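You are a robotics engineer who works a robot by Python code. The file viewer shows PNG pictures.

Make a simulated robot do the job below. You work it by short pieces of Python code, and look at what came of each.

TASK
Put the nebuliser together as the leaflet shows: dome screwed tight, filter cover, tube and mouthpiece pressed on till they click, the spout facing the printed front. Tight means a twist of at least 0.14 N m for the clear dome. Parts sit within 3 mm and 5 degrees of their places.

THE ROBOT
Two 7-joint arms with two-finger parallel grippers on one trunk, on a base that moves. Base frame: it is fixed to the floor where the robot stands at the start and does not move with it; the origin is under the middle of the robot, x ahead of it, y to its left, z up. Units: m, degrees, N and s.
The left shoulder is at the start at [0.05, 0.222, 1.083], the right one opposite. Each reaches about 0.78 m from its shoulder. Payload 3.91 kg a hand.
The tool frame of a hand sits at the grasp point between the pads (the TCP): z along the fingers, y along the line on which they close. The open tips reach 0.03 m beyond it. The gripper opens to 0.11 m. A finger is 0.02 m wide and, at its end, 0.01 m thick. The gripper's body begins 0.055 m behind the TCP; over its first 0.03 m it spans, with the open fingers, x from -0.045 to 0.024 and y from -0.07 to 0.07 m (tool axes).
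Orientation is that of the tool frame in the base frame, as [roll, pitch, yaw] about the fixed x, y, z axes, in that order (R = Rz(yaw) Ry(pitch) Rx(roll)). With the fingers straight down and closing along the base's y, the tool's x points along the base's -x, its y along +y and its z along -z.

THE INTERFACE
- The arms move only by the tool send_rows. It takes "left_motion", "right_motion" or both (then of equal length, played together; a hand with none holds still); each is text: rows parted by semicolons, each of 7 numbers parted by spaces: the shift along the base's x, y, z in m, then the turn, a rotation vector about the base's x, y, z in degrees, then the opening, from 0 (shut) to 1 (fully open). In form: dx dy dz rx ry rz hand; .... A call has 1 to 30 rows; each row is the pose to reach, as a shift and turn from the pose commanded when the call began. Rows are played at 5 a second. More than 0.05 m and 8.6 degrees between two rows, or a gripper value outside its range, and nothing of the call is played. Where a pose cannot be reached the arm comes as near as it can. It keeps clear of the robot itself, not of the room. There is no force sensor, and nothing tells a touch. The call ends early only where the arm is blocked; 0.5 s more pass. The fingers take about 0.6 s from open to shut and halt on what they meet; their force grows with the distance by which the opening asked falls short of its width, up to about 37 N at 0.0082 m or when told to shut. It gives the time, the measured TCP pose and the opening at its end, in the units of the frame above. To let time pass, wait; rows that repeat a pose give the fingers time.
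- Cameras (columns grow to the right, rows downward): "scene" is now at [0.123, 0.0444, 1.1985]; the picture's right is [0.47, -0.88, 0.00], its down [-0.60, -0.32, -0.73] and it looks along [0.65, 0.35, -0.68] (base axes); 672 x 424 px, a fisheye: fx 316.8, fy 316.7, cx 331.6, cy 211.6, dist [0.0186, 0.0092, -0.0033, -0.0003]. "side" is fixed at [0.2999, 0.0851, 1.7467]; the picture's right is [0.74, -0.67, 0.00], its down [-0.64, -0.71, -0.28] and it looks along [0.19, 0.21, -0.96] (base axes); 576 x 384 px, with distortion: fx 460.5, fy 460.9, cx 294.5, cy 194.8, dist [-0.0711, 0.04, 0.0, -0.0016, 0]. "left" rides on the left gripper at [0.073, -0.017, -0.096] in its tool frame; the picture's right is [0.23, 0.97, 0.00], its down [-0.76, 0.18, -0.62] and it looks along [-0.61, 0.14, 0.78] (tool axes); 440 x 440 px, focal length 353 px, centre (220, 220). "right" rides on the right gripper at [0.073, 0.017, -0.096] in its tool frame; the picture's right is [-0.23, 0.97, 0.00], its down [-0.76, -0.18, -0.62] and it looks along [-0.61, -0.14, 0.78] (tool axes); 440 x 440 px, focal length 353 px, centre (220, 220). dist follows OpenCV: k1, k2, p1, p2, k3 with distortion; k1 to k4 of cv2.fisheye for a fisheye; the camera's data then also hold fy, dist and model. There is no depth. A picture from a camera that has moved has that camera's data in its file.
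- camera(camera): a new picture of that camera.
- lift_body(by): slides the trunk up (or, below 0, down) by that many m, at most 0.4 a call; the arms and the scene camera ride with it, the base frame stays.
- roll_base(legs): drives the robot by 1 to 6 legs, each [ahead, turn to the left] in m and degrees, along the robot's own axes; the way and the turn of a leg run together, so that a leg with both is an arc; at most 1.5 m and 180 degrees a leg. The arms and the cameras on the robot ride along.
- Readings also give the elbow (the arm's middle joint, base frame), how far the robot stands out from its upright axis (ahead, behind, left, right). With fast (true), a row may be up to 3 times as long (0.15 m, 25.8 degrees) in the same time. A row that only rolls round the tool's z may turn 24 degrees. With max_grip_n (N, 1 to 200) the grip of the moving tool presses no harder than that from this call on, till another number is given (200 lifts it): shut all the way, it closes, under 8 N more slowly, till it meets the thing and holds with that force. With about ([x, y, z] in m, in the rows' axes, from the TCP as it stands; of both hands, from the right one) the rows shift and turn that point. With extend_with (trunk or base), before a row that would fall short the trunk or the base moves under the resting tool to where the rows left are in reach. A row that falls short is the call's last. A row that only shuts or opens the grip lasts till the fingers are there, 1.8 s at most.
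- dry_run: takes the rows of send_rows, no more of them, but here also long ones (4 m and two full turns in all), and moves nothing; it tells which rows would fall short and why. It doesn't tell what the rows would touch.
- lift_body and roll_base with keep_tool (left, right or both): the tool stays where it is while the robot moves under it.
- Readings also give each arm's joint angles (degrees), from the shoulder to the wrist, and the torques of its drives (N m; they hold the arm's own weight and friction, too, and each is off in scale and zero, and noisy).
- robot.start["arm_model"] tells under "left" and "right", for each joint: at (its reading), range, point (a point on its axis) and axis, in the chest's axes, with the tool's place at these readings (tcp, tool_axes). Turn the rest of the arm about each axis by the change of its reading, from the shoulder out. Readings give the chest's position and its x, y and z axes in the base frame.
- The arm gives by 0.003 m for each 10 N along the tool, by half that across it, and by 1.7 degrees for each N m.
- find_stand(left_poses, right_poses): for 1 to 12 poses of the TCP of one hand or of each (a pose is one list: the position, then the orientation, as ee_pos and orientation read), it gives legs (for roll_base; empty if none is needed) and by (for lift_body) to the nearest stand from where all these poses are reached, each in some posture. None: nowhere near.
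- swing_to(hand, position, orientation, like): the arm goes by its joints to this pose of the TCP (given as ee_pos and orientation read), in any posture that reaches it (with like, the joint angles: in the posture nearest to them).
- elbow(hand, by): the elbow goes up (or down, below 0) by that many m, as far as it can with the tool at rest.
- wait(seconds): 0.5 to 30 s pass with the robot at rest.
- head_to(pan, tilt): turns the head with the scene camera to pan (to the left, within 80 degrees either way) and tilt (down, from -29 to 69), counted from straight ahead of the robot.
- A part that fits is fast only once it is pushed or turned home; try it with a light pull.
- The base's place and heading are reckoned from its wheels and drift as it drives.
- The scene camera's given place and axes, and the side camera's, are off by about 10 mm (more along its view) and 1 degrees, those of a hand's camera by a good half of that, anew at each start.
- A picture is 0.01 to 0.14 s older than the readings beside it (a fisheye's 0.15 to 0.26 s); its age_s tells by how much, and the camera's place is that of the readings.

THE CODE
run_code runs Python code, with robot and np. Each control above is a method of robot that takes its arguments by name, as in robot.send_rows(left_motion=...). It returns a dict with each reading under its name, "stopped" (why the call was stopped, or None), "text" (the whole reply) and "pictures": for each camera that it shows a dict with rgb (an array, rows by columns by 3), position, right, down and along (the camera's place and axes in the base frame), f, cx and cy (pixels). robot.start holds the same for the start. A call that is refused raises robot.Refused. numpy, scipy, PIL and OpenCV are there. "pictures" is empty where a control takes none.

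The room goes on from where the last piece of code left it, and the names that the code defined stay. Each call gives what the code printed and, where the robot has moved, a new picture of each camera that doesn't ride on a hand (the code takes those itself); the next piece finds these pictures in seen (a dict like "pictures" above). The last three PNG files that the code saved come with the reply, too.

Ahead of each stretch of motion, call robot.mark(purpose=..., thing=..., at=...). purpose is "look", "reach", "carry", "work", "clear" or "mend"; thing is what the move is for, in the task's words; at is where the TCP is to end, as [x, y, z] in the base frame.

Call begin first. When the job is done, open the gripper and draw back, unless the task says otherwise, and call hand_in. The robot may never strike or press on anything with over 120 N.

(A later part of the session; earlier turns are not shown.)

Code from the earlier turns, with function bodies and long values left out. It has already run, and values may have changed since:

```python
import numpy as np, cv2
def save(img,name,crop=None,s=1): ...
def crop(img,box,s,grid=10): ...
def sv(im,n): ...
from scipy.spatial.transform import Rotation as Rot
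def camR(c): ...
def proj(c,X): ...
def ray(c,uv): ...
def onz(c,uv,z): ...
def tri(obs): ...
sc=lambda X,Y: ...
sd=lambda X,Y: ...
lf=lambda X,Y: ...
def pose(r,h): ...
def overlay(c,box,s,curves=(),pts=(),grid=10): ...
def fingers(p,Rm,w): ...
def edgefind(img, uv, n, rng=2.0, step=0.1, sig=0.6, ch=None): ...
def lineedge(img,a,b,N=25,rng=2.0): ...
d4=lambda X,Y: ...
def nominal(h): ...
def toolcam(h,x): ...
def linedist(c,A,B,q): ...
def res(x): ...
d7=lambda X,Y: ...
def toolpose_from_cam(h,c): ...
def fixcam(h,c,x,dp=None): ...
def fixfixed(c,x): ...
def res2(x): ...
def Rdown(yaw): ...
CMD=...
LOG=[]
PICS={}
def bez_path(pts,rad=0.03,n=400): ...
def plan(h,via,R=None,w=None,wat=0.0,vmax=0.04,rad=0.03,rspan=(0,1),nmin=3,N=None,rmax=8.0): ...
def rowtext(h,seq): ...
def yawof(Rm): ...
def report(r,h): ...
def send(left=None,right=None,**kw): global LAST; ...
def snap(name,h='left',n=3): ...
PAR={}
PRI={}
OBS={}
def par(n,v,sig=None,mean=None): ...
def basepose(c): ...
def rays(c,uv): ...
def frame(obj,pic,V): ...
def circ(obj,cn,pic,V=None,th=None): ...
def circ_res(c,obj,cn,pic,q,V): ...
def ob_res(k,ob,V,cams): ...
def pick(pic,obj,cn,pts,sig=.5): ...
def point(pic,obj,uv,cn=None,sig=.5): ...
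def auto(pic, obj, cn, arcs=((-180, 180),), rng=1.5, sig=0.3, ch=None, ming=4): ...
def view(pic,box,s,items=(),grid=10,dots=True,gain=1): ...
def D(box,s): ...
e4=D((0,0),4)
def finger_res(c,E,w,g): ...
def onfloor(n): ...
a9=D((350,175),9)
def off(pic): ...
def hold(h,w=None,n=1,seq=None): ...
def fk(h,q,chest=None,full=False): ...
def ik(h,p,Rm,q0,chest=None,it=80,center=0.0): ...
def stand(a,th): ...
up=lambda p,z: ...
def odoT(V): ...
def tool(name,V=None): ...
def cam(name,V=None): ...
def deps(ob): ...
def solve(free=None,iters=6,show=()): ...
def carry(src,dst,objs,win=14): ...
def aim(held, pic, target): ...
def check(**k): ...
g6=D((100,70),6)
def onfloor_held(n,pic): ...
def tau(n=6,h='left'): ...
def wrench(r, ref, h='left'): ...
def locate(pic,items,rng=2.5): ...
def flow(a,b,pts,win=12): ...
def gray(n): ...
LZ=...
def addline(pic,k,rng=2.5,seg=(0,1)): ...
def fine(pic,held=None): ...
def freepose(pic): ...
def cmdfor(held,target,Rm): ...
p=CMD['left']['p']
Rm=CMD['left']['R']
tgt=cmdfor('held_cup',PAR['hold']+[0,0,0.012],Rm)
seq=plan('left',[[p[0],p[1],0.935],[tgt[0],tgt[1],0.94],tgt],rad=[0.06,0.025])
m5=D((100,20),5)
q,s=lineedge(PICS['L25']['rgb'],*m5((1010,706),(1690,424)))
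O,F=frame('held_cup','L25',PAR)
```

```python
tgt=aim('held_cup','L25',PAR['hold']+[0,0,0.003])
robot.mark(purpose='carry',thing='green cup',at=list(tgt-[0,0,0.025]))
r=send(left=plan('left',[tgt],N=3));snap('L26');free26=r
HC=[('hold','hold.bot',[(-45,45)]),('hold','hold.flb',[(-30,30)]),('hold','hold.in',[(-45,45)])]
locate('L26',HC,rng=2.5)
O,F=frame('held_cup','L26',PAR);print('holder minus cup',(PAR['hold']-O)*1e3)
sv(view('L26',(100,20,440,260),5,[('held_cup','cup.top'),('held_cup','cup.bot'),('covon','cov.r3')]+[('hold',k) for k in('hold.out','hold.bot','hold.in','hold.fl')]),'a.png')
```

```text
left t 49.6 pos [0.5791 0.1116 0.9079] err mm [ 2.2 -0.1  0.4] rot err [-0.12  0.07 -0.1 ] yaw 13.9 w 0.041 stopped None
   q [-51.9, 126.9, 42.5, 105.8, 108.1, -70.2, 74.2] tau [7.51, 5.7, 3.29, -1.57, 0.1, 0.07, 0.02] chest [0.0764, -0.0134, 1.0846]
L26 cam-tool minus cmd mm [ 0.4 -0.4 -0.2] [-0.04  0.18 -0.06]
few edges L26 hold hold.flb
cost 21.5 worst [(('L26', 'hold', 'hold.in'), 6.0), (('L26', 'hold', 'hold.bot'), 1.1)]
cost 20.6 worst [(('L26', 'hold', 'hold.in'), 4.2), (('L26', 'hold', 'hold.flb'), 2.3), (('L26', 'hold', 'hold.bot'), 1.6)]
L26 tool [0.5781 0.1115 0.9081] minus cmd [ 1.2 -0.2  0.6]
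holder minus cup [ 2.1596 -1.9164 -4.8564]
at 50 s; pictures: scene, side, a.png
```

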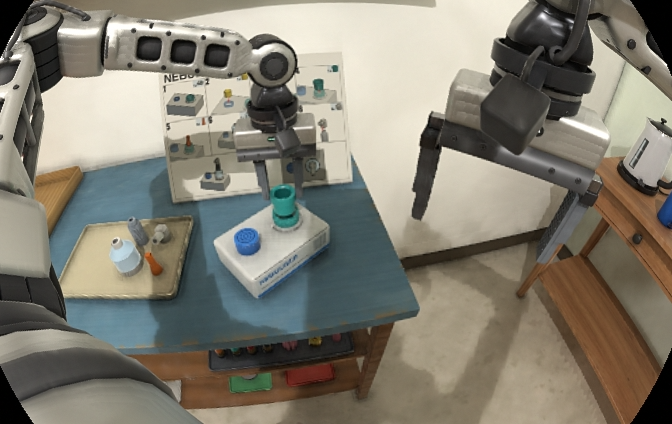

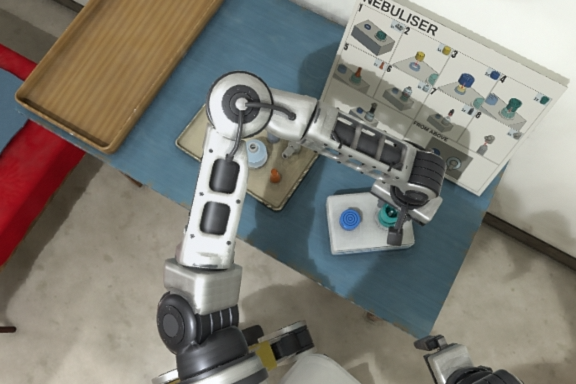

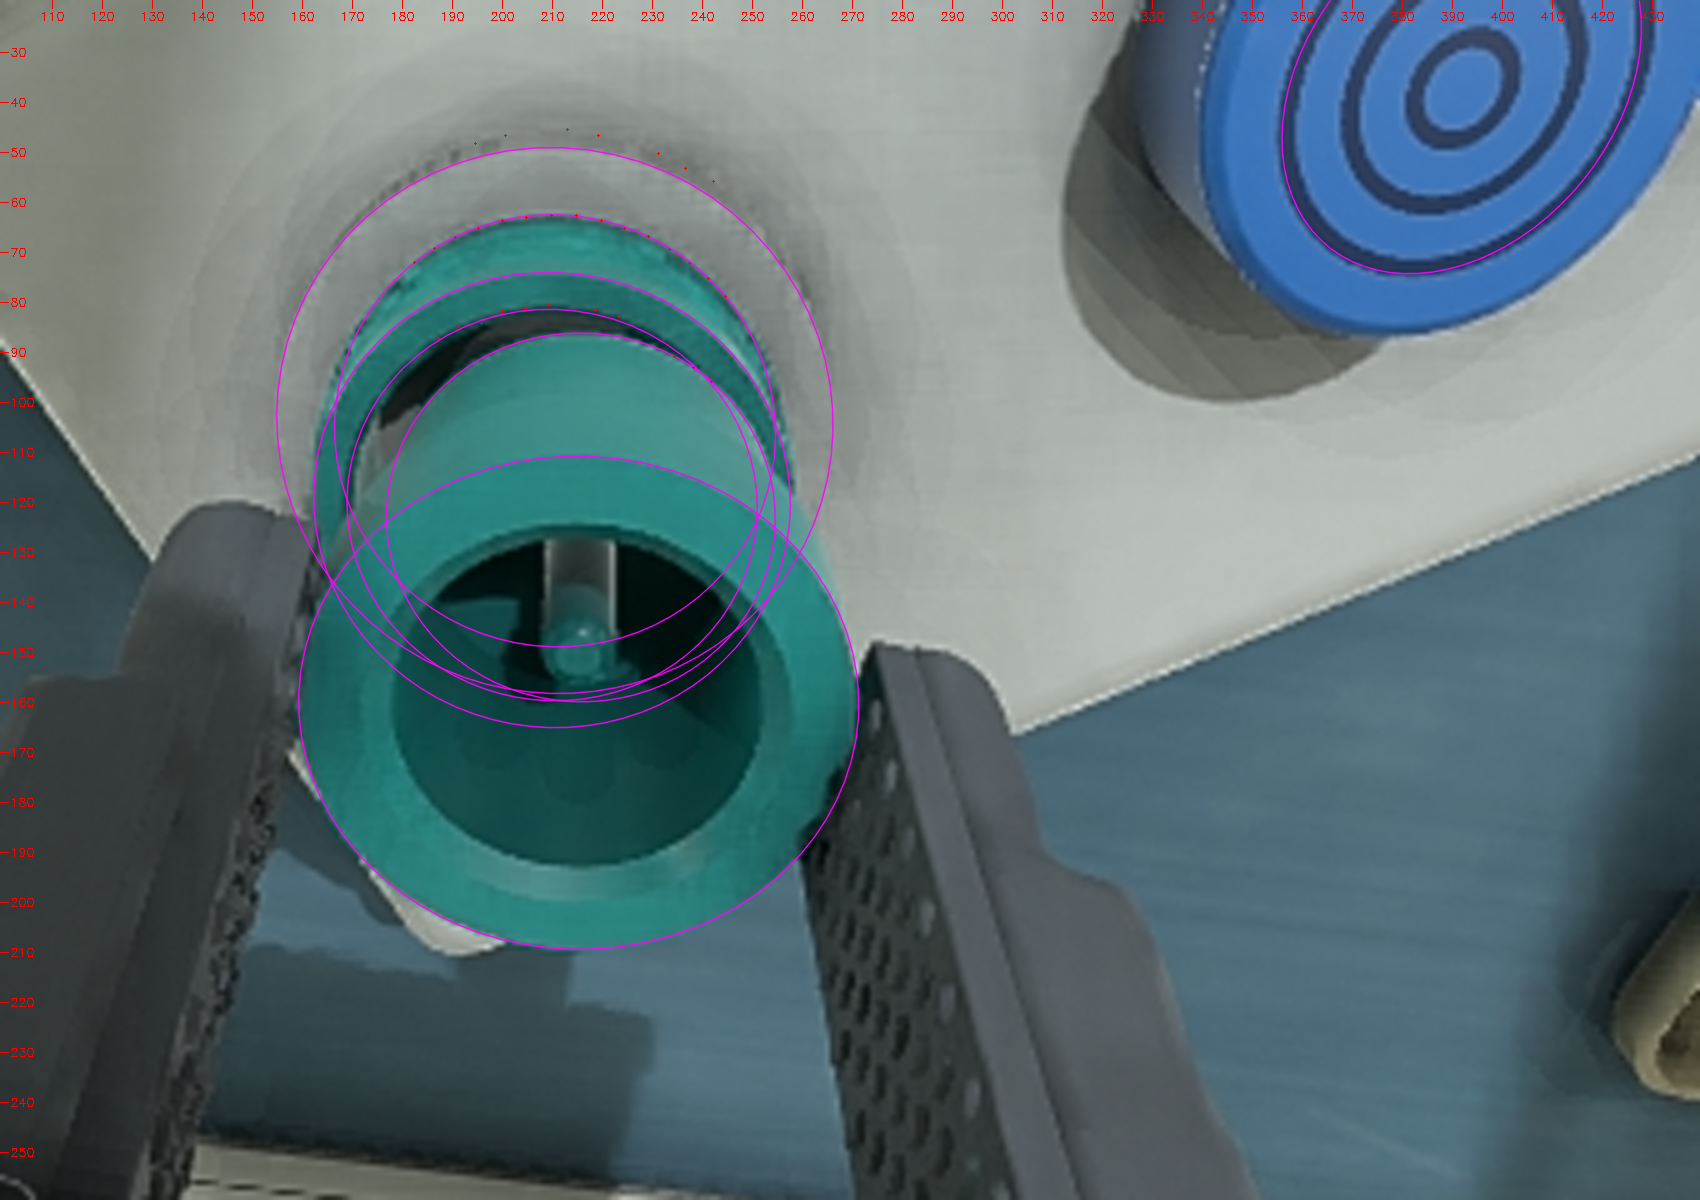

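```python
point('L26','covon',m5((1464,89))[0],'cov.r3',.5)
q,s=lineedge(PICS['L26']['rgb'],*m5((1020,735),(1690,458)))
OBS[('L26','ln','far')]=dict(kind='fn',pic='L26',deps=['ln_far'],q=q,fn=lambda c,V,q=q:linedist(c,np.r_[V['ln_far'][:2],LZ['far']],np.r_[V['ln_far'][2:],LZ['far']],q)/1.0*np.sqrt(2/len(q)))
OBS.pop(('L26','hold','hold.flb'));OBS.pop(('L26','hold','hold.in'));OBS.pop(('L25','hold','hold.in'))
auto('L26','hold','hold.out',[(55,95)])
solve(show=('hold','pose_L26','covon'))
O,F=frame('held_cup','L26',PAR);print('holder minus cup',(PAR['hold']-O)*1e3,off('L26'))
tgt=aim('held_cup','L26',PAR['hold']+[0,0,-0.0222])
p=CMD['left']['p']
seq=plan('left',[[tgt[0],tgt[1],p[2]-0.002]],N=2);CM=dict(CMD['left']);CMD['left']=dict(p=seq[-1][0],R=seq[-1][1],g=seq[-1][2]);seq+=plan('left',[tgt],N=6);CMD['left']=CM
robot.mark(purpose='carry',thing='green cup',at=list(tgt))
r=send(left=seq);print(wrench(r,free26));snap('L27')
sv(view('L27',(100,20,440,260),5,[('held_cup','cup.top'),('held_cup','cup.fl'),('covon','cov.r3')]+[('hold',k) for k in('hold.out','hold.bot','hold.fl')]),'a.png')
```

```text
cost 553.6 worst [(('L10', 'hold', 'hold.out'), 5.6), (('L3', 'held_yel', 'yel.top'), 5.0), (('L25', 'covon', 'cov.r3'), 4.2), (('L26', 'hold', 'hold.out'), 4.1)]
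  hold [578.8 109.2 845.4] +- [0.5 0.2 0.5]
  hold.out [22.2  0. ] +- [0.1 0. ]
  hold.in [19.1 -0. ] +- [0.1 0. ]
  hold.bot [ 22.4 -17.5] +- [0.1 0.1]
  hold.ib [ 19.  -18.4] +- [0.4 0.5]
  hold.fl [ 28.1 -17.7] +- [0.1 0.2]
  hold.flb [ 28.1 -23.5] +- [0.2 0.2]
  hold.well [ 12.3 -24.7] +- [0.6 1.2]
  covon [512.9 157.8 822.8] +- [0.4 1.3 2.7]
  pose_L26 [-0.   0.  -0.6 -0.2  0.1 -0.4] +- [0.3 0.3 0.4 1.6 1.7 1.5]
holder minus cup [ 2.1233 -1.8983 -3.8657] [ 0.0013 -0.0003 -0.0005]
left t 51.6 pos [0.5797 0.1096 0.8814] err mm [ 0.7 -0.2 -0.1] rot err [-0.15  0.17 -0.1 ] yaw 13.9 w 0.041 stopped None
   q [-53.6, 129.3, 38.4, 105.4, 107.7, -64.3, 74.3] tau [8.02, 5.36, 3.49, -1.24, 0.05, 0.1, 0.09] chest [0.0761, -0.0126, 1.0851]
(array([ 0.5,  0.1, -0.5]), array([-0.02,  0.14, -0.05]))
L27 cam-tool minus cmd mm [-0.2  0.4 -0.6] [-0.17  0.13 -0.12]
at 52 s; pictures: scene, side, a.png
```

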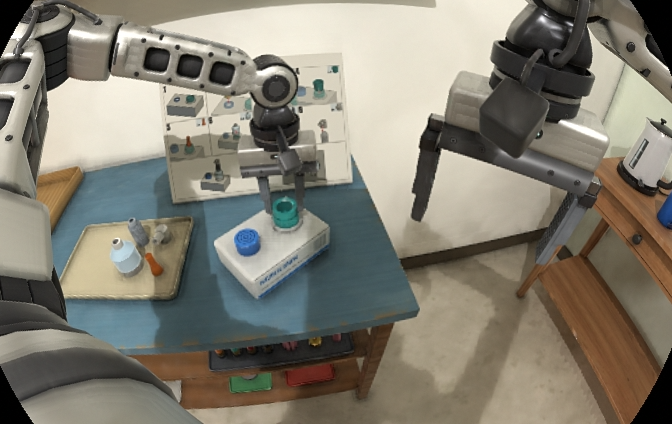

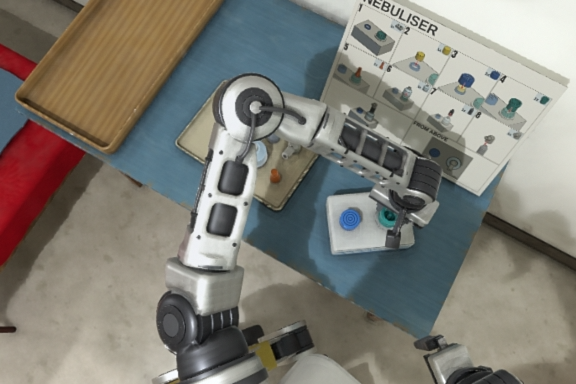

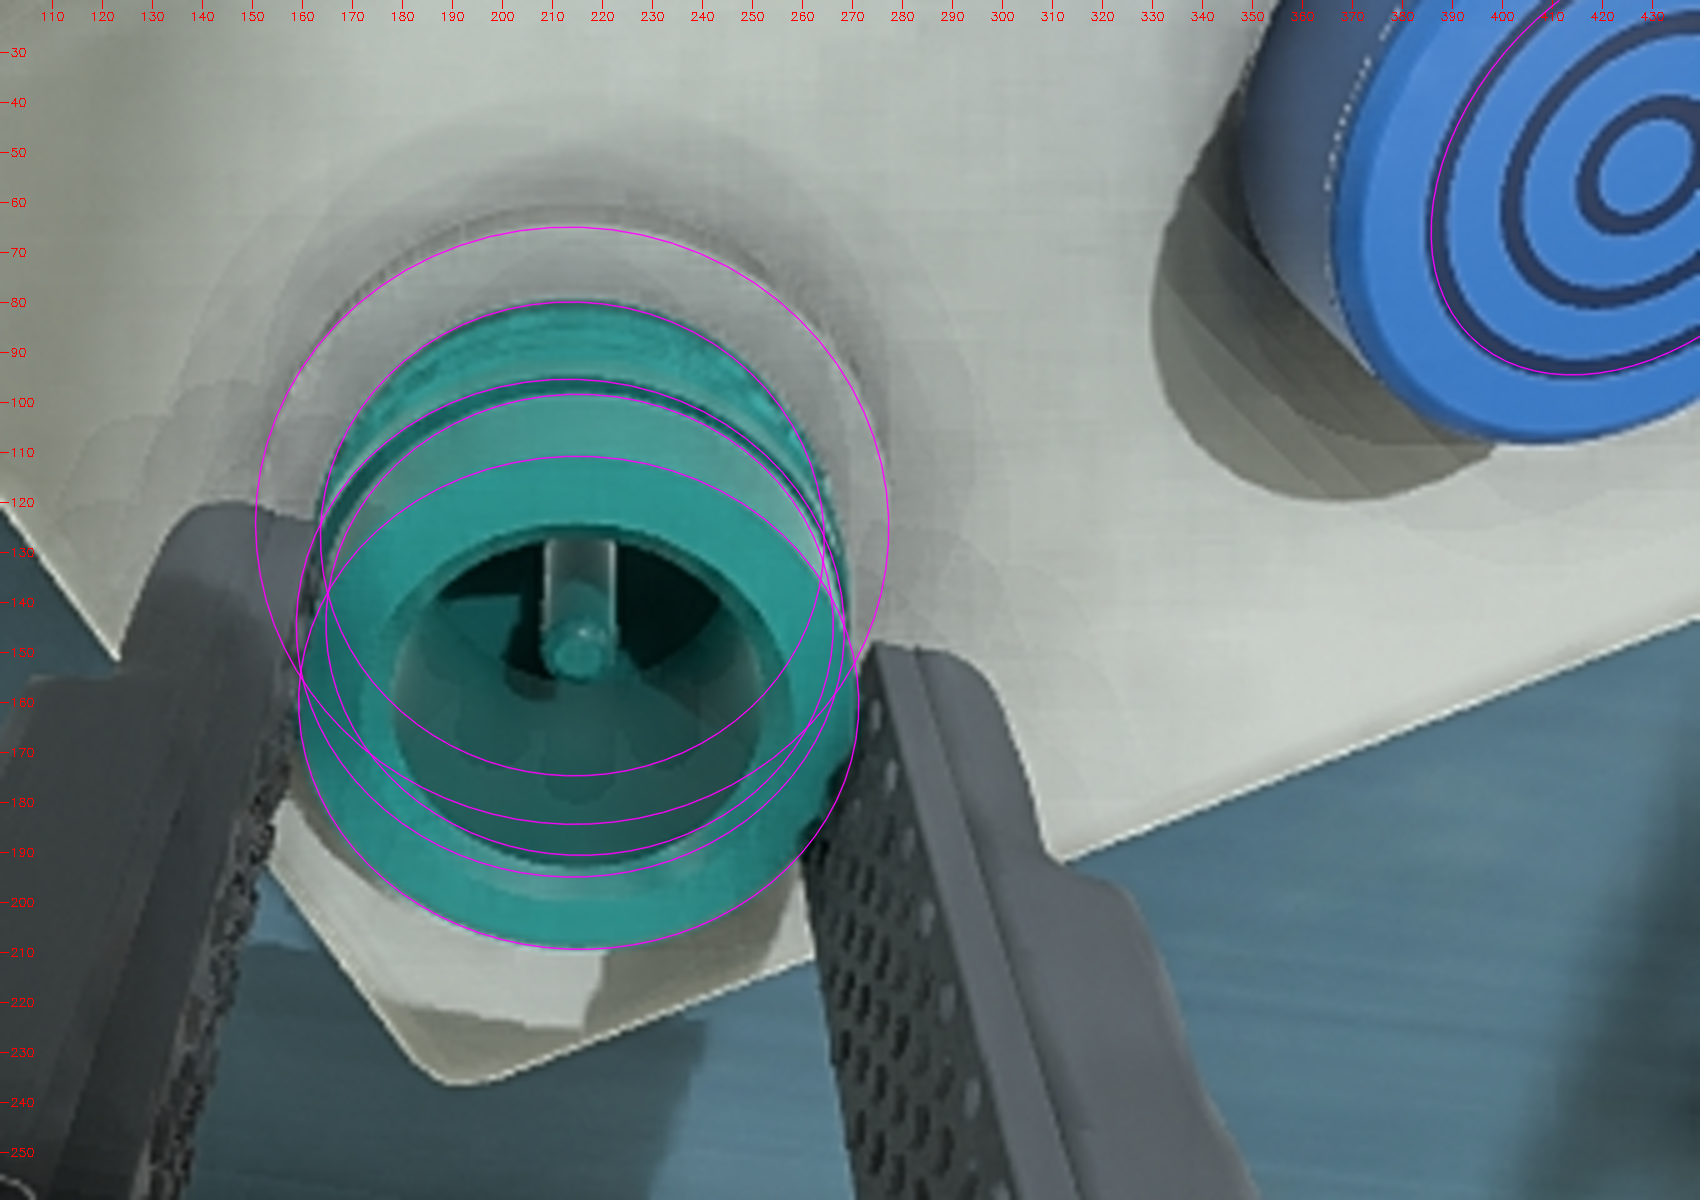

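```python
def tail(h,seq,d=0.006,n=2):
    return seq
def chain(h,*parts):
    CM=dict(CMD[h]);seq=[]
    for kw in parts:
        s=plan(h,**kw);seq+=s;CMD[h]=dict(p=s[-1][0],R=s[-1][1],g=s[-1][2])
    CMD[h]=CM;return seq
def slowend(h,via,d=0.008,**kw):
    # same path, with the last few millimetres run slowly so that the trunk has settled
    seq=plan(h,via,**kw);end=seq[-1][0];k=len(seq)-1
    while k>0 and np.linalg.norm(seq[k-1][0]-end)<d: k-=1
    a=seq[k-1][0] if k>0 else CMD[h]['p'];u=(a-end)/np.linalg.norm(a-end);dd=min(d,np.linalg.norm(a-end)/2)
    return seq[:k]+[(end+u*dd*f,seq[-1][1],seq[-1][2]) for f in(1,.45,.12,0)]
p=CMD['left']['p']
robot.mark(purpose='clear',thing='green cup',at=list(p))
r=send(left=[(p-[0,0,0.0007],CMD['left']['R'],0.058/0.11)]);snap('L28')
co=PAR['cone'];p=CMD['left']['p']
tgt=np.array([co[0],co[1],0.872])-[0.0005,0,0]
seq=slowend('left',[[p[0],p[1],0.925],[tgt[0],tgt[1],0.92],tgt],rad=[0.025,0.04],w=0.03,wat=0.3);check(left=seq)
robot.mark(purpose='reach',thing='orange cone',at=[co[0],co[1],0.83])
r=send(left=seq);snap('L29')
sv(view('L28',(130,50,300,230),6,[('held_cup','cup.top'),('held_cup','cup.in'),('hold','hold.bot')]),'a.png')
sv(view('L29',(0,0,440,330),4,[('cone','cone.top'),('cone','cone.bot'),('cone','cone.mid'),('mp','mp.top'),('mp','mp.bot'),('dome','dome.sh'),('dome','dome.bot')],grid=20),'b.png')
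```

```text
left t 52.2 pos [0.5808 0.1097 0.8804] err mm [ 1.8 -0.1 -0.4] rot err [-0.15  0.17 -0.1 ] yaw 13.9 w 0.0582 stopped None
   q [-53.8, 129.3, 38.4, 105.4, 107.6, -64.2, 74.4] tau [8.1, 5.22, 2.98, -1.02, 0.06, 0.07, 0.05] chest [0.0761, -0.0126, 1.0851]
L28 cam-tool minus cmd mm [ 0.4 -0.5 -1.1] [-0.05  0.14 -0.  ]
left t 55.3 pos [0.471  0.3459 0.8702] err mm [ 0.2  0.2 -1.8] rot err [-0.15  0.17 -0.1 ] yaw 13.9 w 0.0298 stopped None
   q [-44.2, 61.5, 54.6, 121.5, 76.2, -106.0, 41.7] tau [1.2, 9.58, 3.47, 1.04, 0.06, 0.06, 0.14] chest [0.076, -0.0136, 1.0874]
L29 cam-tool minus cmd mm [ 0.3 -0.  -1.4] [-0.13  0.28 -0.07]
at 55 s; pictures: scene, side, a.png, b.png
```

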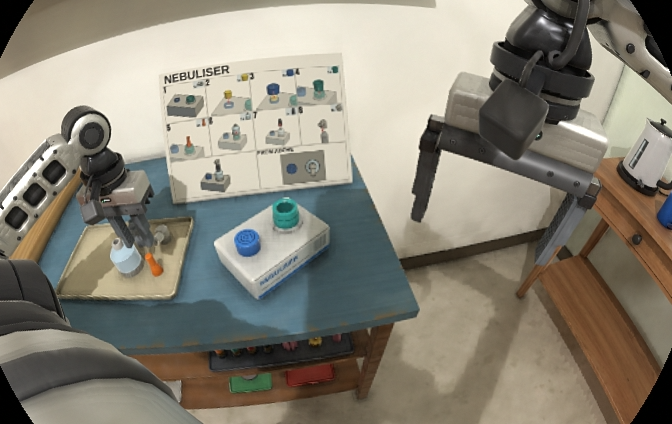

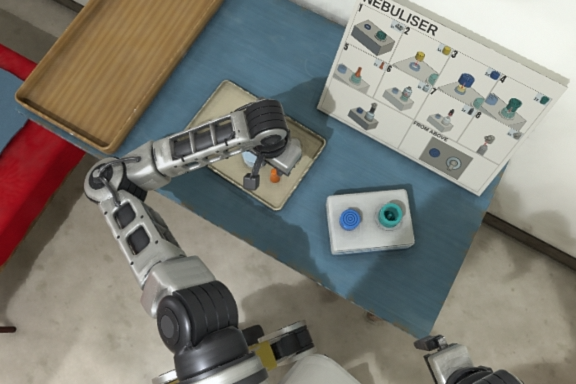

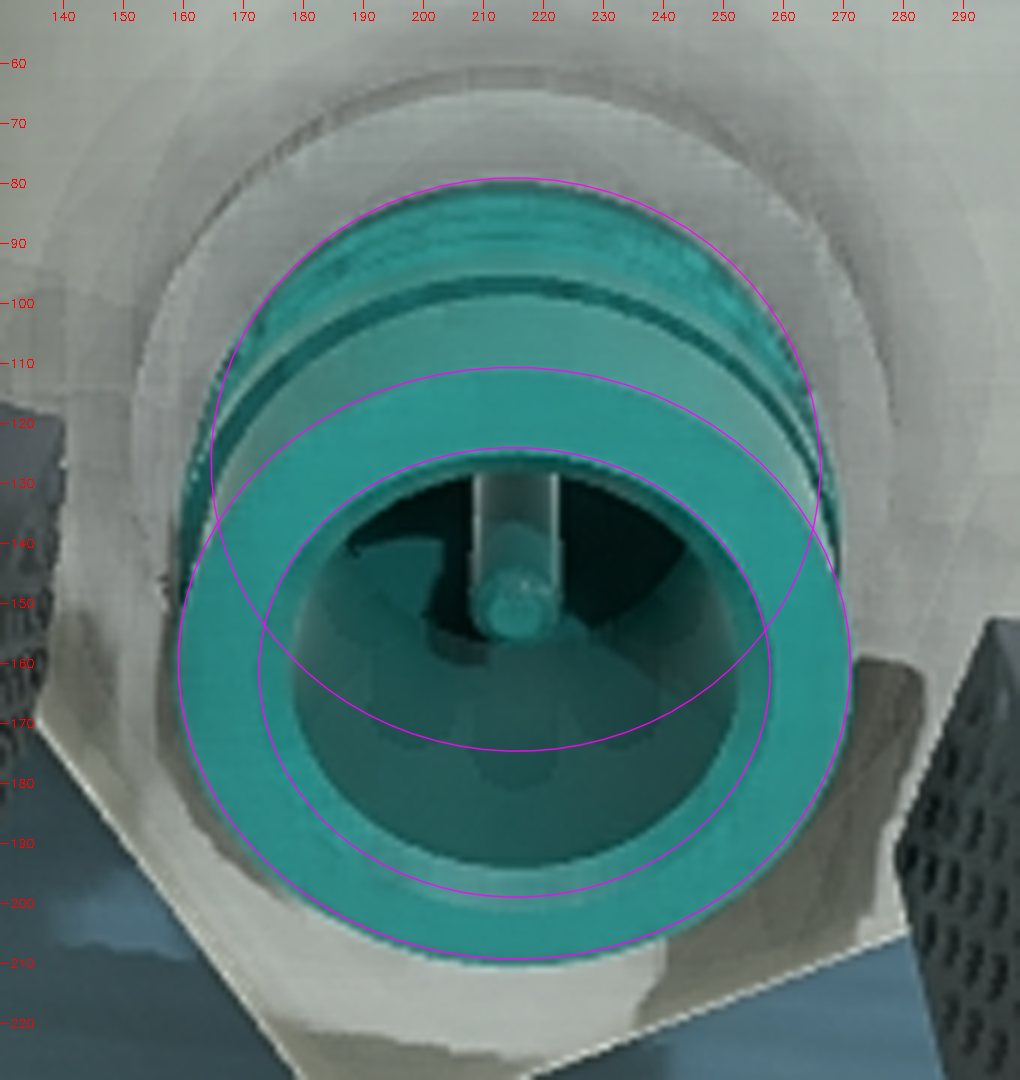

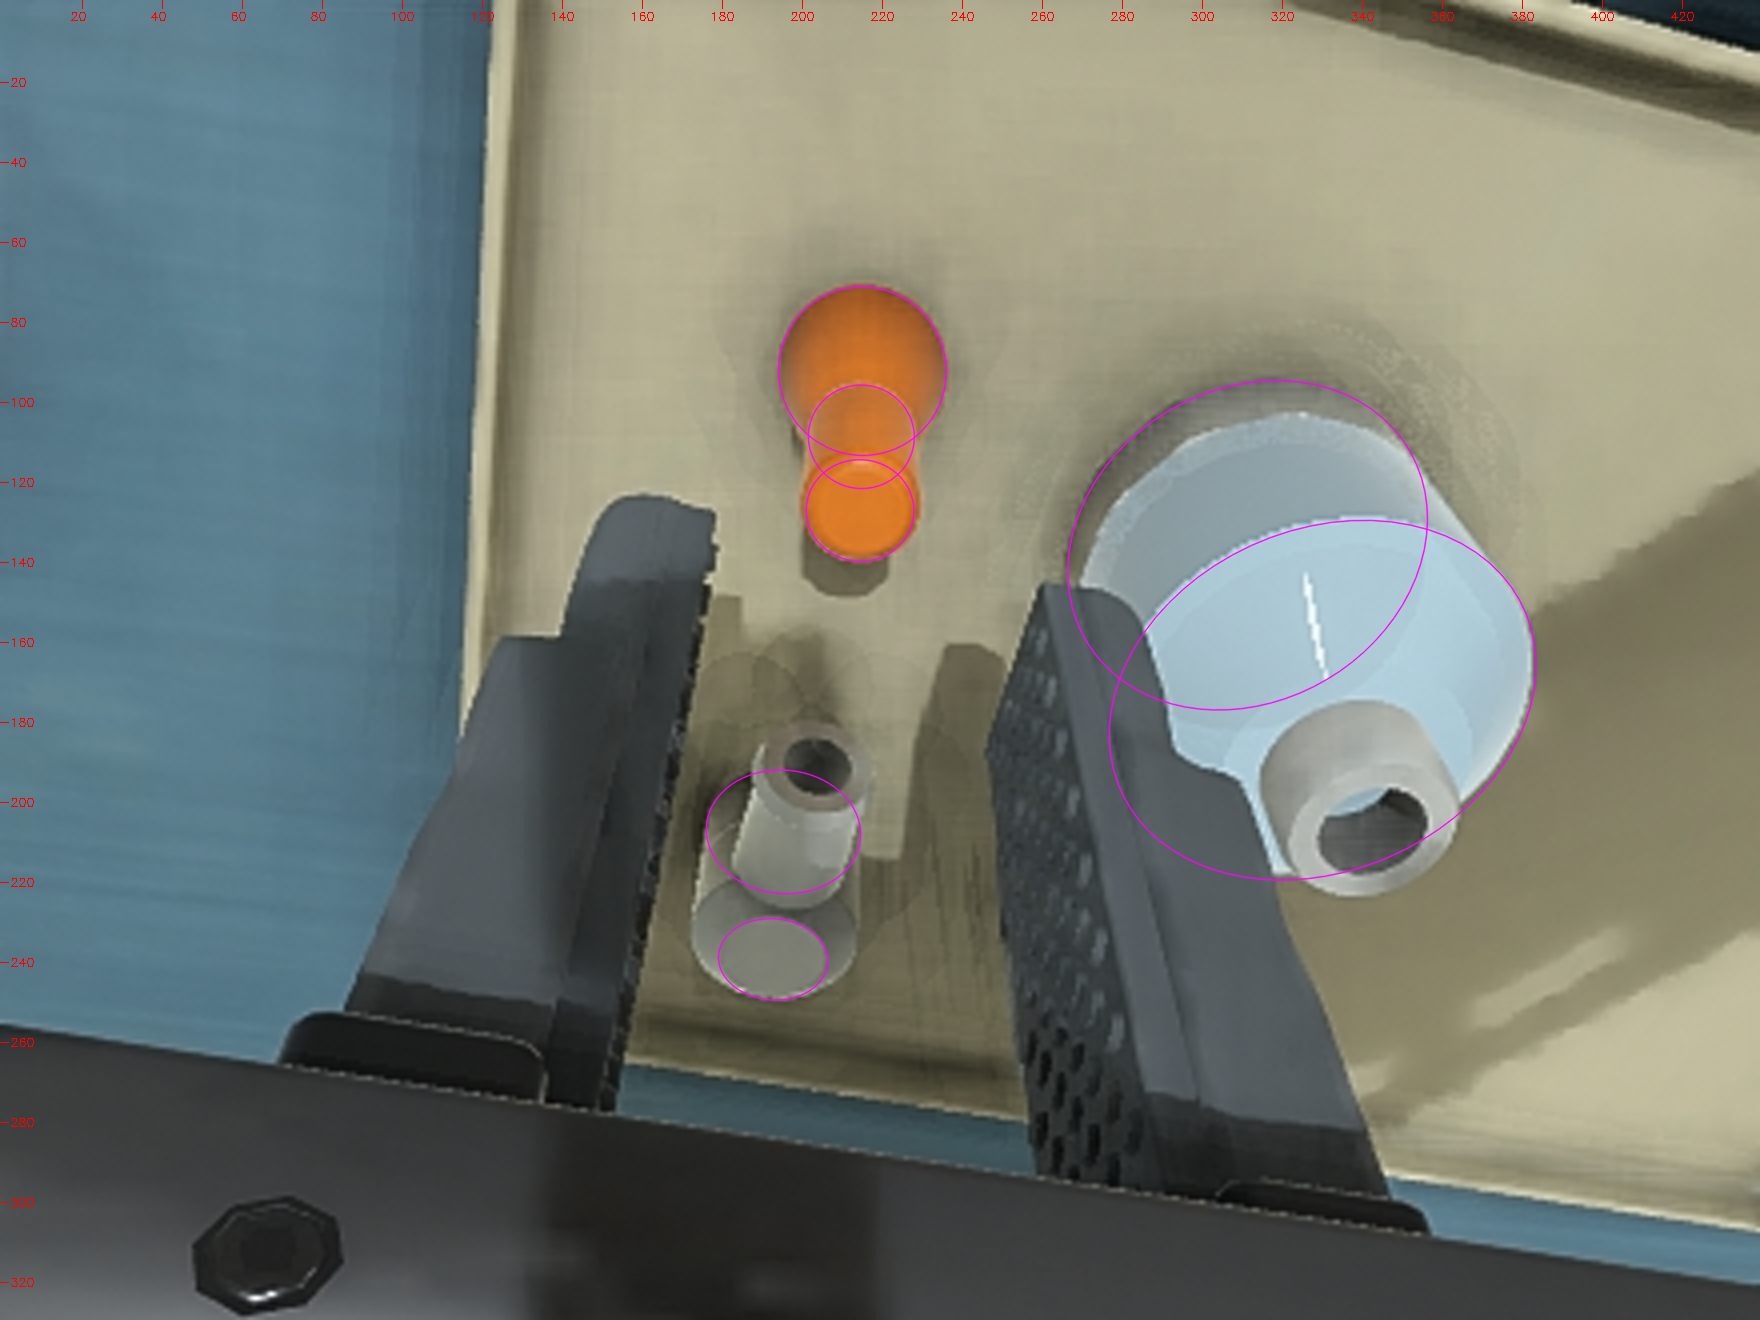

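```python
auto('L29','cone','cone.bot',[(-90,90)]);auto('L29','cone','cone.top',[(150,210)]);point('L29','cone',e4((861,510))[0],'cone.top',.5);pick('L29','cone','cone.mid',e4((862,383),(830,394),(895,394)),.7)
auto('L29','mp','mp.sh',[(75,110),(250,285)]);auto('L29','mp','mp.top',[(140,220)]);point('L29','spout',e4((817,765))[0],None,.4)
auto('L29','dome','dome.sh',[(-110,40)]);auto('L29','dome','dome.sk',[(-60,50)]);auto('L29','dome','dome.top',[(120,240)]);auto('L29','dome','dome.hole',[(90,270)]);auto('L29','dome','dome.nk',[(-60,60)])
par('cupon',[.5788,.1092,.8228]);par('cup.floor',[.014,.004]);par('cup.wall',[.014,.032])
auto('L28','hold','hold.bot',[(-50,50)]);auto('L28','hold','hold.fl',[(-60,60)]);auto('L28','hold','hold.out',[(-45,45)],rng=1.2)
n6=D((130,50),6)
pick('L28','cupon','cup.top',n6((516,966),(300,893),(730,895),(178,665),(853,665)));point('L28','cupon',n6((517,610))[0],'cup.pin',.6);pick('L28','cupon','cup.fl',n6((516,296),(350,345),(690,350)),.7)
pick('L28','cupon','cup.wall',n6((516,869),(293,675),(738,675),(380,828)));c8=D((160,50),8)
pick('L23','cup','cup.wall',c8((436,768),(200,545),(667,545),(436,319)));pick('L23','cup','cup.floor',c8((318,525),(400,568),(598,503),(520,558)),.7)
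par('same',[0]);OBS[('cupwall',)]=dict(kind='fn',pic='L23',deps=['cup.floor','cup.wall'],fn=lambda c,V:np.array([(V['cup.floor'][0]-V['cup.wall'][0])/.0002]))
solve(show=('cup','cone','mp','spout','dome','pose_L29','hold'))
d=PAR['spout'][:2]-PAR['mp'][:2];print('spout heading',np.degrees(np.arctan2(d[1],d[0])),off('L29'))
tgt=np.array([*PAR['cone'][:2],PAR['floor'][0]+0.0655])-off('L29')
seq=slowend('left',[tgt],vmax=0.02,d=0.004);seq+=hold('left',0,1,seq);check(left=seq)
robot.mark(purpose='reach',thing='orange cone',at=list(tgt))
r=send(left=seq,max_grip_n=10);snap('L30')
sv(view('L30',(130,60,300,230),7,[('cone','cone.top'),('cone','cone.bot'),('cone','cone.mid')]),'a.png')
```

```text
cost 597.1 worst [(('L10', 'hold', 'hold.out'), 5.7), (('L3', 'held_yel', 'yel.top'), 5.0), (('L25', 'covon', 'cov.r3'), 4.2), (('L26', 'hold', 'hold.out'), 4.2)]
  dome [469.8 410.7 764.3] +- [0.4 0.4 0.5]
  dome.bot [27.3 -0. ] +- [0.3 0. ]
  dome.top [ 9.5 71.2] +- [0.3 0.5]
  dome.hole [ 6.  71.4] +- [0.1 0.4]
  dome.sh [26.8 45.5] +- [0.1 0.4]
  dome.sk [27.  13.4] +- [0.2 0.7]
  dome.nk [10.4 59.4] +- [0.2 0.5]
  cup [431.7 540.  764.5] +- [0.5 0.5 0.5]
  cup.bot [17.6  0. ] +- [0.2 0. ]
  cup.top [21.  35.3] +- [0.1 0.3]
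  cup.in [16.  34.9] +- [0.1 0.3]
  cup.fl [20.4 22.2] +- [0.3 0.5]
  cone [471.3 345.9 764.3] +- [0.4 0.3 0.5]
  cone.bot [11.9 -0. ] +- [0.1 0. ]
  cone.top [ 6.5 46.2] +- [0.2 0.4]
  cone.mid [ 6.8 23.7] +- [0.4 0.8]
  mp [549.8 369.4 764.4] +- [0.4 0.4 0.5]
  mp.top [ 8.8 33.7] +- [0.2 0.4]
  mp.sh [13.4 28.5] +- [0.1 0.4]
  spout [513.9 360.1 797.7] +- [0.4 0.4 0.6]
  hold [578.8 109.2 845.3] +- [0.5 0.2 0.5]
  hold.out [22.2  0. ] +- [0.1 0. ]
  hold.in [19.1 -0. ] +- [0.1 0. ]
  hold.bot [ 22.3 -17.5] +- [0.1 0.1]
  hold.ib [ 19.  -18.4] +- [0.4 0.5]
  hold.fl [ 28.1 -17.6] +- [0.1 0.1]
  hold.flb [ 28.2 -23.6] +- [0.2 0.2]
  hold.well [ 12.3 -24.8] +- [0.6 1.1]
  mp.bot [13.6  0. ] +- [0.2 0. ]
  mp.mid [13.9 14.8] +- [0.8 1.1]
  cup.pin [ 3.  23.8] +- [50.   0.4]
  pose_L29 [ 0.1  0.1  0.4  0.2  0.9 -0.6] +- [0.3 0.3 0.3 1.5 1.4 1.4]
  cupon [578.6 109.5 822.4] +- [0.5 0.3 0.9]
  cup.floor [14.  3.] +- [0.2 0.9]
  cup.wall [14.  33.7] +- [0.1 0.5]
spout heading -165.4393483374259 [ 0.0004  0.0002 -0.0012]
left t 58.3 pos [0.4712 0.3434 0.832 ] err mm [ 0.2 -2.3  0.9] rot err [-0.15  0.17 -0.1 ] yaw 13.9 w 0.0132 stopped None
   q [-47.0, 60.7, 49.4, 120.4, 72.5, -98.6, 41.0] tau [1.31, 9.79, 3.29, 1.06, 0.03, 0.03, 0.07] chest [0.0765, -0.0145, 1.0839]
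L30 cam-tool minus cmd mm [ 0.1 -1.4 -1.4] [-0.07  0.13 -0.07]
at 58 s; pictures: scene, side, a.png
```

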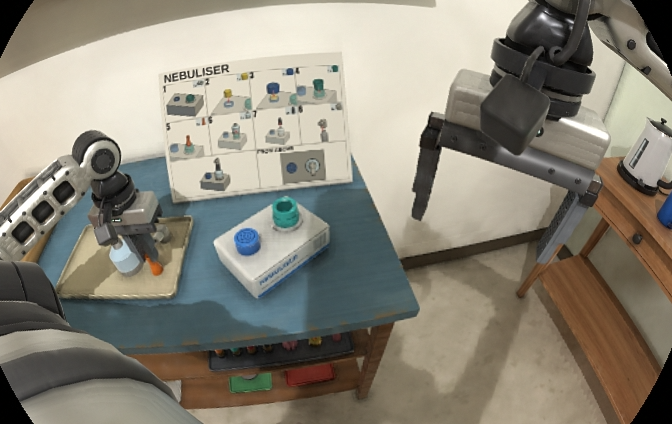

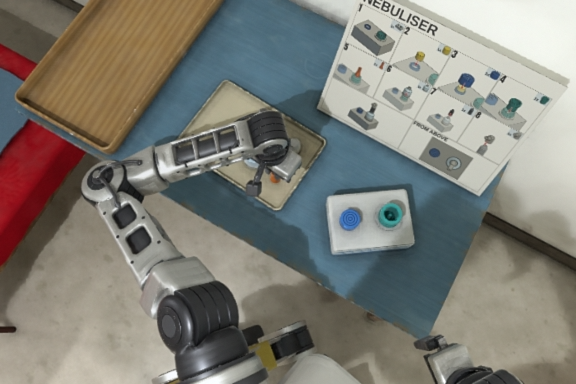

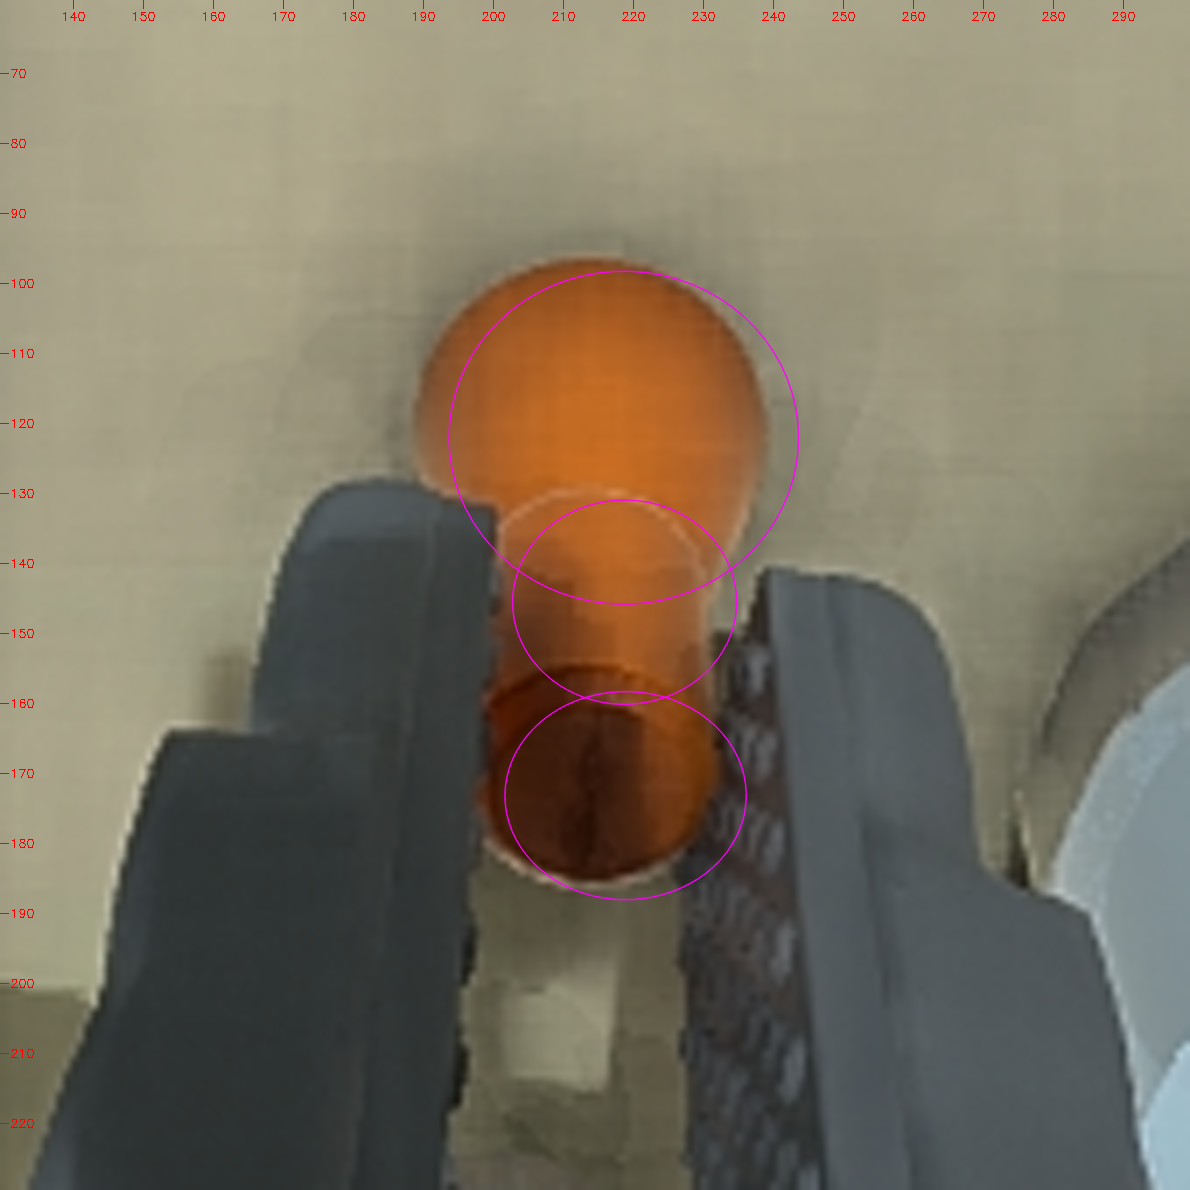

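```python
o7=D((130,60),7)
par('held_cone',[0,0,.066,0,0],[.01,.01,.01,.02,.01])
pick('L30','held_cone','cone.bot',o7((590,258),(414,420),(768,420),(470,303),(712,305)));pick('L30','held_cone','cone.mid',o7((590,489),(520,512),(670,517)),.6);pick('L30','held_cone','cone.top',o7((592,884),(510,850),(680,850)),.7)
onfloor_held('held_cone','L30');solve(free=['held_cone','pose_L30'])
auto('L30','held_cone','cone.bot',[(-95,95)]);auto('L30','dome','dome.sk',[(30,75)],rng=3)
OBS.pop(('L30','dome','dome.sk'),None)
solve(free=['held_cone','pose_L30'],show=('held','pose'))
CO=np.array([0.0005,-0.0001,-0.0006])
def cmdfor(held,target,Rm): return np.array(target)-Rot.from_rotvec(PAR['roff']).as_matrix()@Rm@PAR[held][:3]-CO
p=CMD['left']['p'];Rm=CMD['left']['R']
tgt=cmdfor('held_cone',PAR['cupon']+[0,0,0.0353+0.010],Rm);print(tgt)
seq=slowend('left',[[p[0],p[1],0.945],[tgt[0],tgt[1],0.958],tgt],rad=[0.06,0.02]);check(left=seq)
robot.mark(purpose='carry',thing='orange cone',at=list(tgt-[0,0,0.042]))
r=send(left=seq);snap('L31');free31=r
sv(view('L31',(120,0,440,230),5,[('held_cone','cone.top'),('held_cone','cone.bot'),('cupon','cup.top'),('cupon','cup.wall'),('cupon','cup.pin'),('hold','hold.bot'),('covon','cov.r3')]),'a.png')
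```

```text
cost 3.5 worst [(('L30', 'held_cone', 'cone.top'), 1.2), (('L30', 'held_cone', 'cone.mid'), 0.9), (('L30', 'held_cone', 'cone.bot'), 0.8), (('floor', 'held_cone'), 0.2)]
cost 4.8 worst [(('L30', 'held_cone', 'cone.bot'), 1.4), (('L30', 'held_cone', 'cone.top'), 1.2), (('L30', 'held_cone', 'cone.mid'), 0.8), (('floor', 'held_cone'), 0.2)]
  pose_L30 [ 0.   0.   0.2 -0.  -0.   0. ] +- [0.6 0.6 0.5 1.7 1.7 1.7]
  held_cone [-0.7 -0.3 66.7 -9.3 -8.2] +- [0.2 0.1 0.6 6.1 5.8]
[0.5773 0.1097 0.935 ]
left t 61.6 pos [0.5784 0.1079 0.9351] err mm [ 1.1 -1.8  0.1] rot err [-0.15  0.17 -0.1 ] yaw 13.9 w 0.0132 stopped None
   q [-50.3, 126.3, 45.8, 105.3, 109.6, -74.8, 74.0] tau [7.7, 4.96, 3.5, -1.43, 0.04, 0.13, 0.03] chest [0.0757, -0.0125, 1.0857]
L31 cam-tool minus cmd mm [ 0.5 -0.6 -0.1] [-0.16  0.09 -0.1 ]
at 62 s; pictures: scene, side, a.png
```

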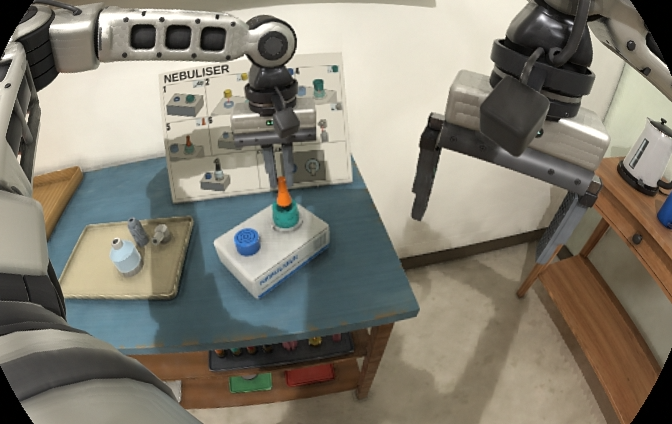

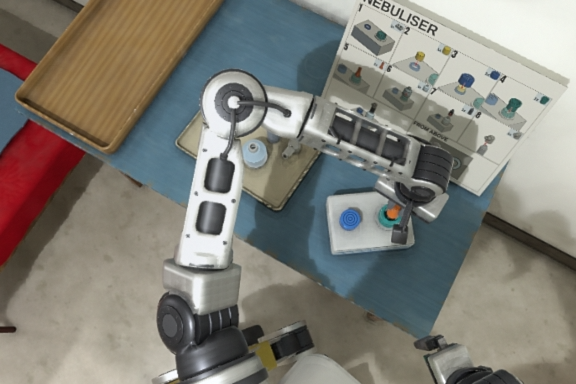

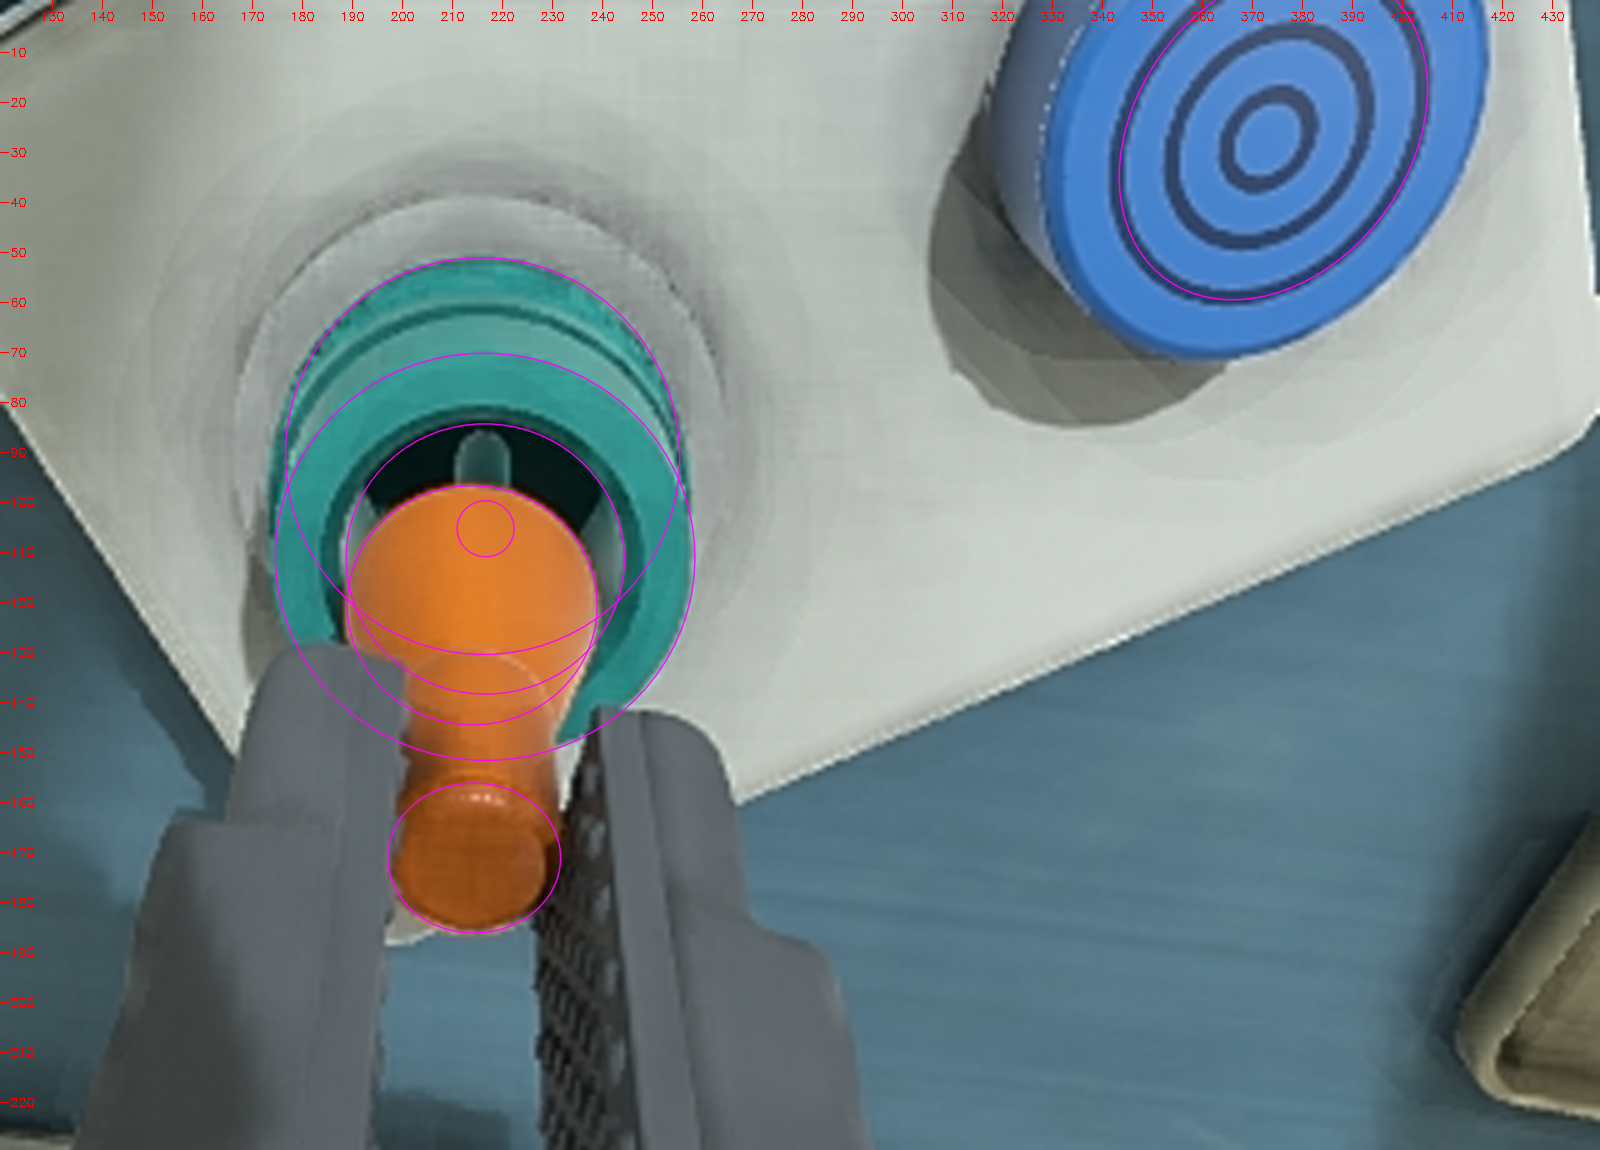

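```python
u5=D((120,0),5)
auto('L31','hold','hold.bot',[(-45,45)]);auto('L31','hold','hold.fl',[(-90,90)]);auto('L31','cupon','cup.top',[(-140,-80)]);auto('L31','cupon','cup.wall',[(-45,45)]);auto('L31','cupon','cup.in',[(-110,110)],rng=1.2);point('L31','covon',u5((1268,139))[0],'cov.r3',.5);auto('L31','held_cone','cone.bot',[(-85,85)])
auto('L27','hold','hold.bot',[(-50,50)]);auto('L27','hold','hold.fl',[(-60,50)]);point('L27','covon',m5((1642,165))[0],'cov.r3',.5)
solve(show=('cupon','covon','held_cone','hold '))
O,F=frame('held_cone','L31',PAR);print('cup minus cone',(PAR['cupon']-O)*1e3,off('L31'),off('L27'),off('L28'),off('L26'))
stat=(off('L27')+off('L28'))/2
tgt=aim('held_cone','L31',PAR['cupon']+[0,0,0.0035])+0.6*(off('L31')-stat);print(tgt)
p=CMD['left']['p']
seq=chain('left',dict(via=[[tgt[0],tgt[1],p[2]-0.008],tgt],rad=0.004,N=9))
robot.mark(purpose='carry',thing='orange cone',at=list(tgt))
r=send(left=seq);print(wrench(r,free31));snap('L32')
sv(view('L32',(120,40,330,230),6,[('held_cone','cone.top'),('held_cone','cone.bot'),('cupon','cup.top'),('cupon','cup.wall'),('hold','hold.bot')]),'a.png')
```

```text
cost 621.8 worst [(('L10', 'hold', 'hold.out'), 5.7), (('L25', 'covon', 'cov.r3'), 5.5), (('L3', 'held_yel', 'yel.top'), 5.0), (('L26', 'hold', 'hold.out'), 4.2)]
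  covon [512.9 158.6 820.7] +- [0.3 1.  1.9]
  cupon [578.4 109.4 822.8] +- [0.4 0.2 0.8]
  held_cone [ -0.8  -0.3  66.7 -10.2  -7.4] +- [0.3 0.1 0.7 6.  6.3]
cup minus cone [ -0.1889   0.978  -45.4669] [ 0.0007 -0.001  -0.    ] [ 0.0006 -0.0001 -0.0003] [ 0.0008 -0.0002 -0.0008] [ 0.0013 -0.0003 -0.0006]
[0.5771 0.1102 0.8934]
left t 63.7 pos [0.5771 0.1099 0.8933] err mm [-0.  -0.3 -0.1] rot err [-0.15  0.17 -0.1 ] yaw 13.9 w 0.0132 stopped None
   q [-52.2, 128.3, 39.8, 106.0, 108.1, -66.9, 74.4] tau [7.81, 4.92, 3.43, -1.17, 0.07, 0.12, 0.13] chest [0.0763, -0.0142, 1.0836]
(array([0.5, 0.1, 0.2]), array([-0.03,  0.08, -0.09]))
L32 cam-tool minus cmd mm [-0.3  0.2 -0.2] [-0.12  0.23 -0.06]
at 64 s; pictures: scene, side, a.png
```

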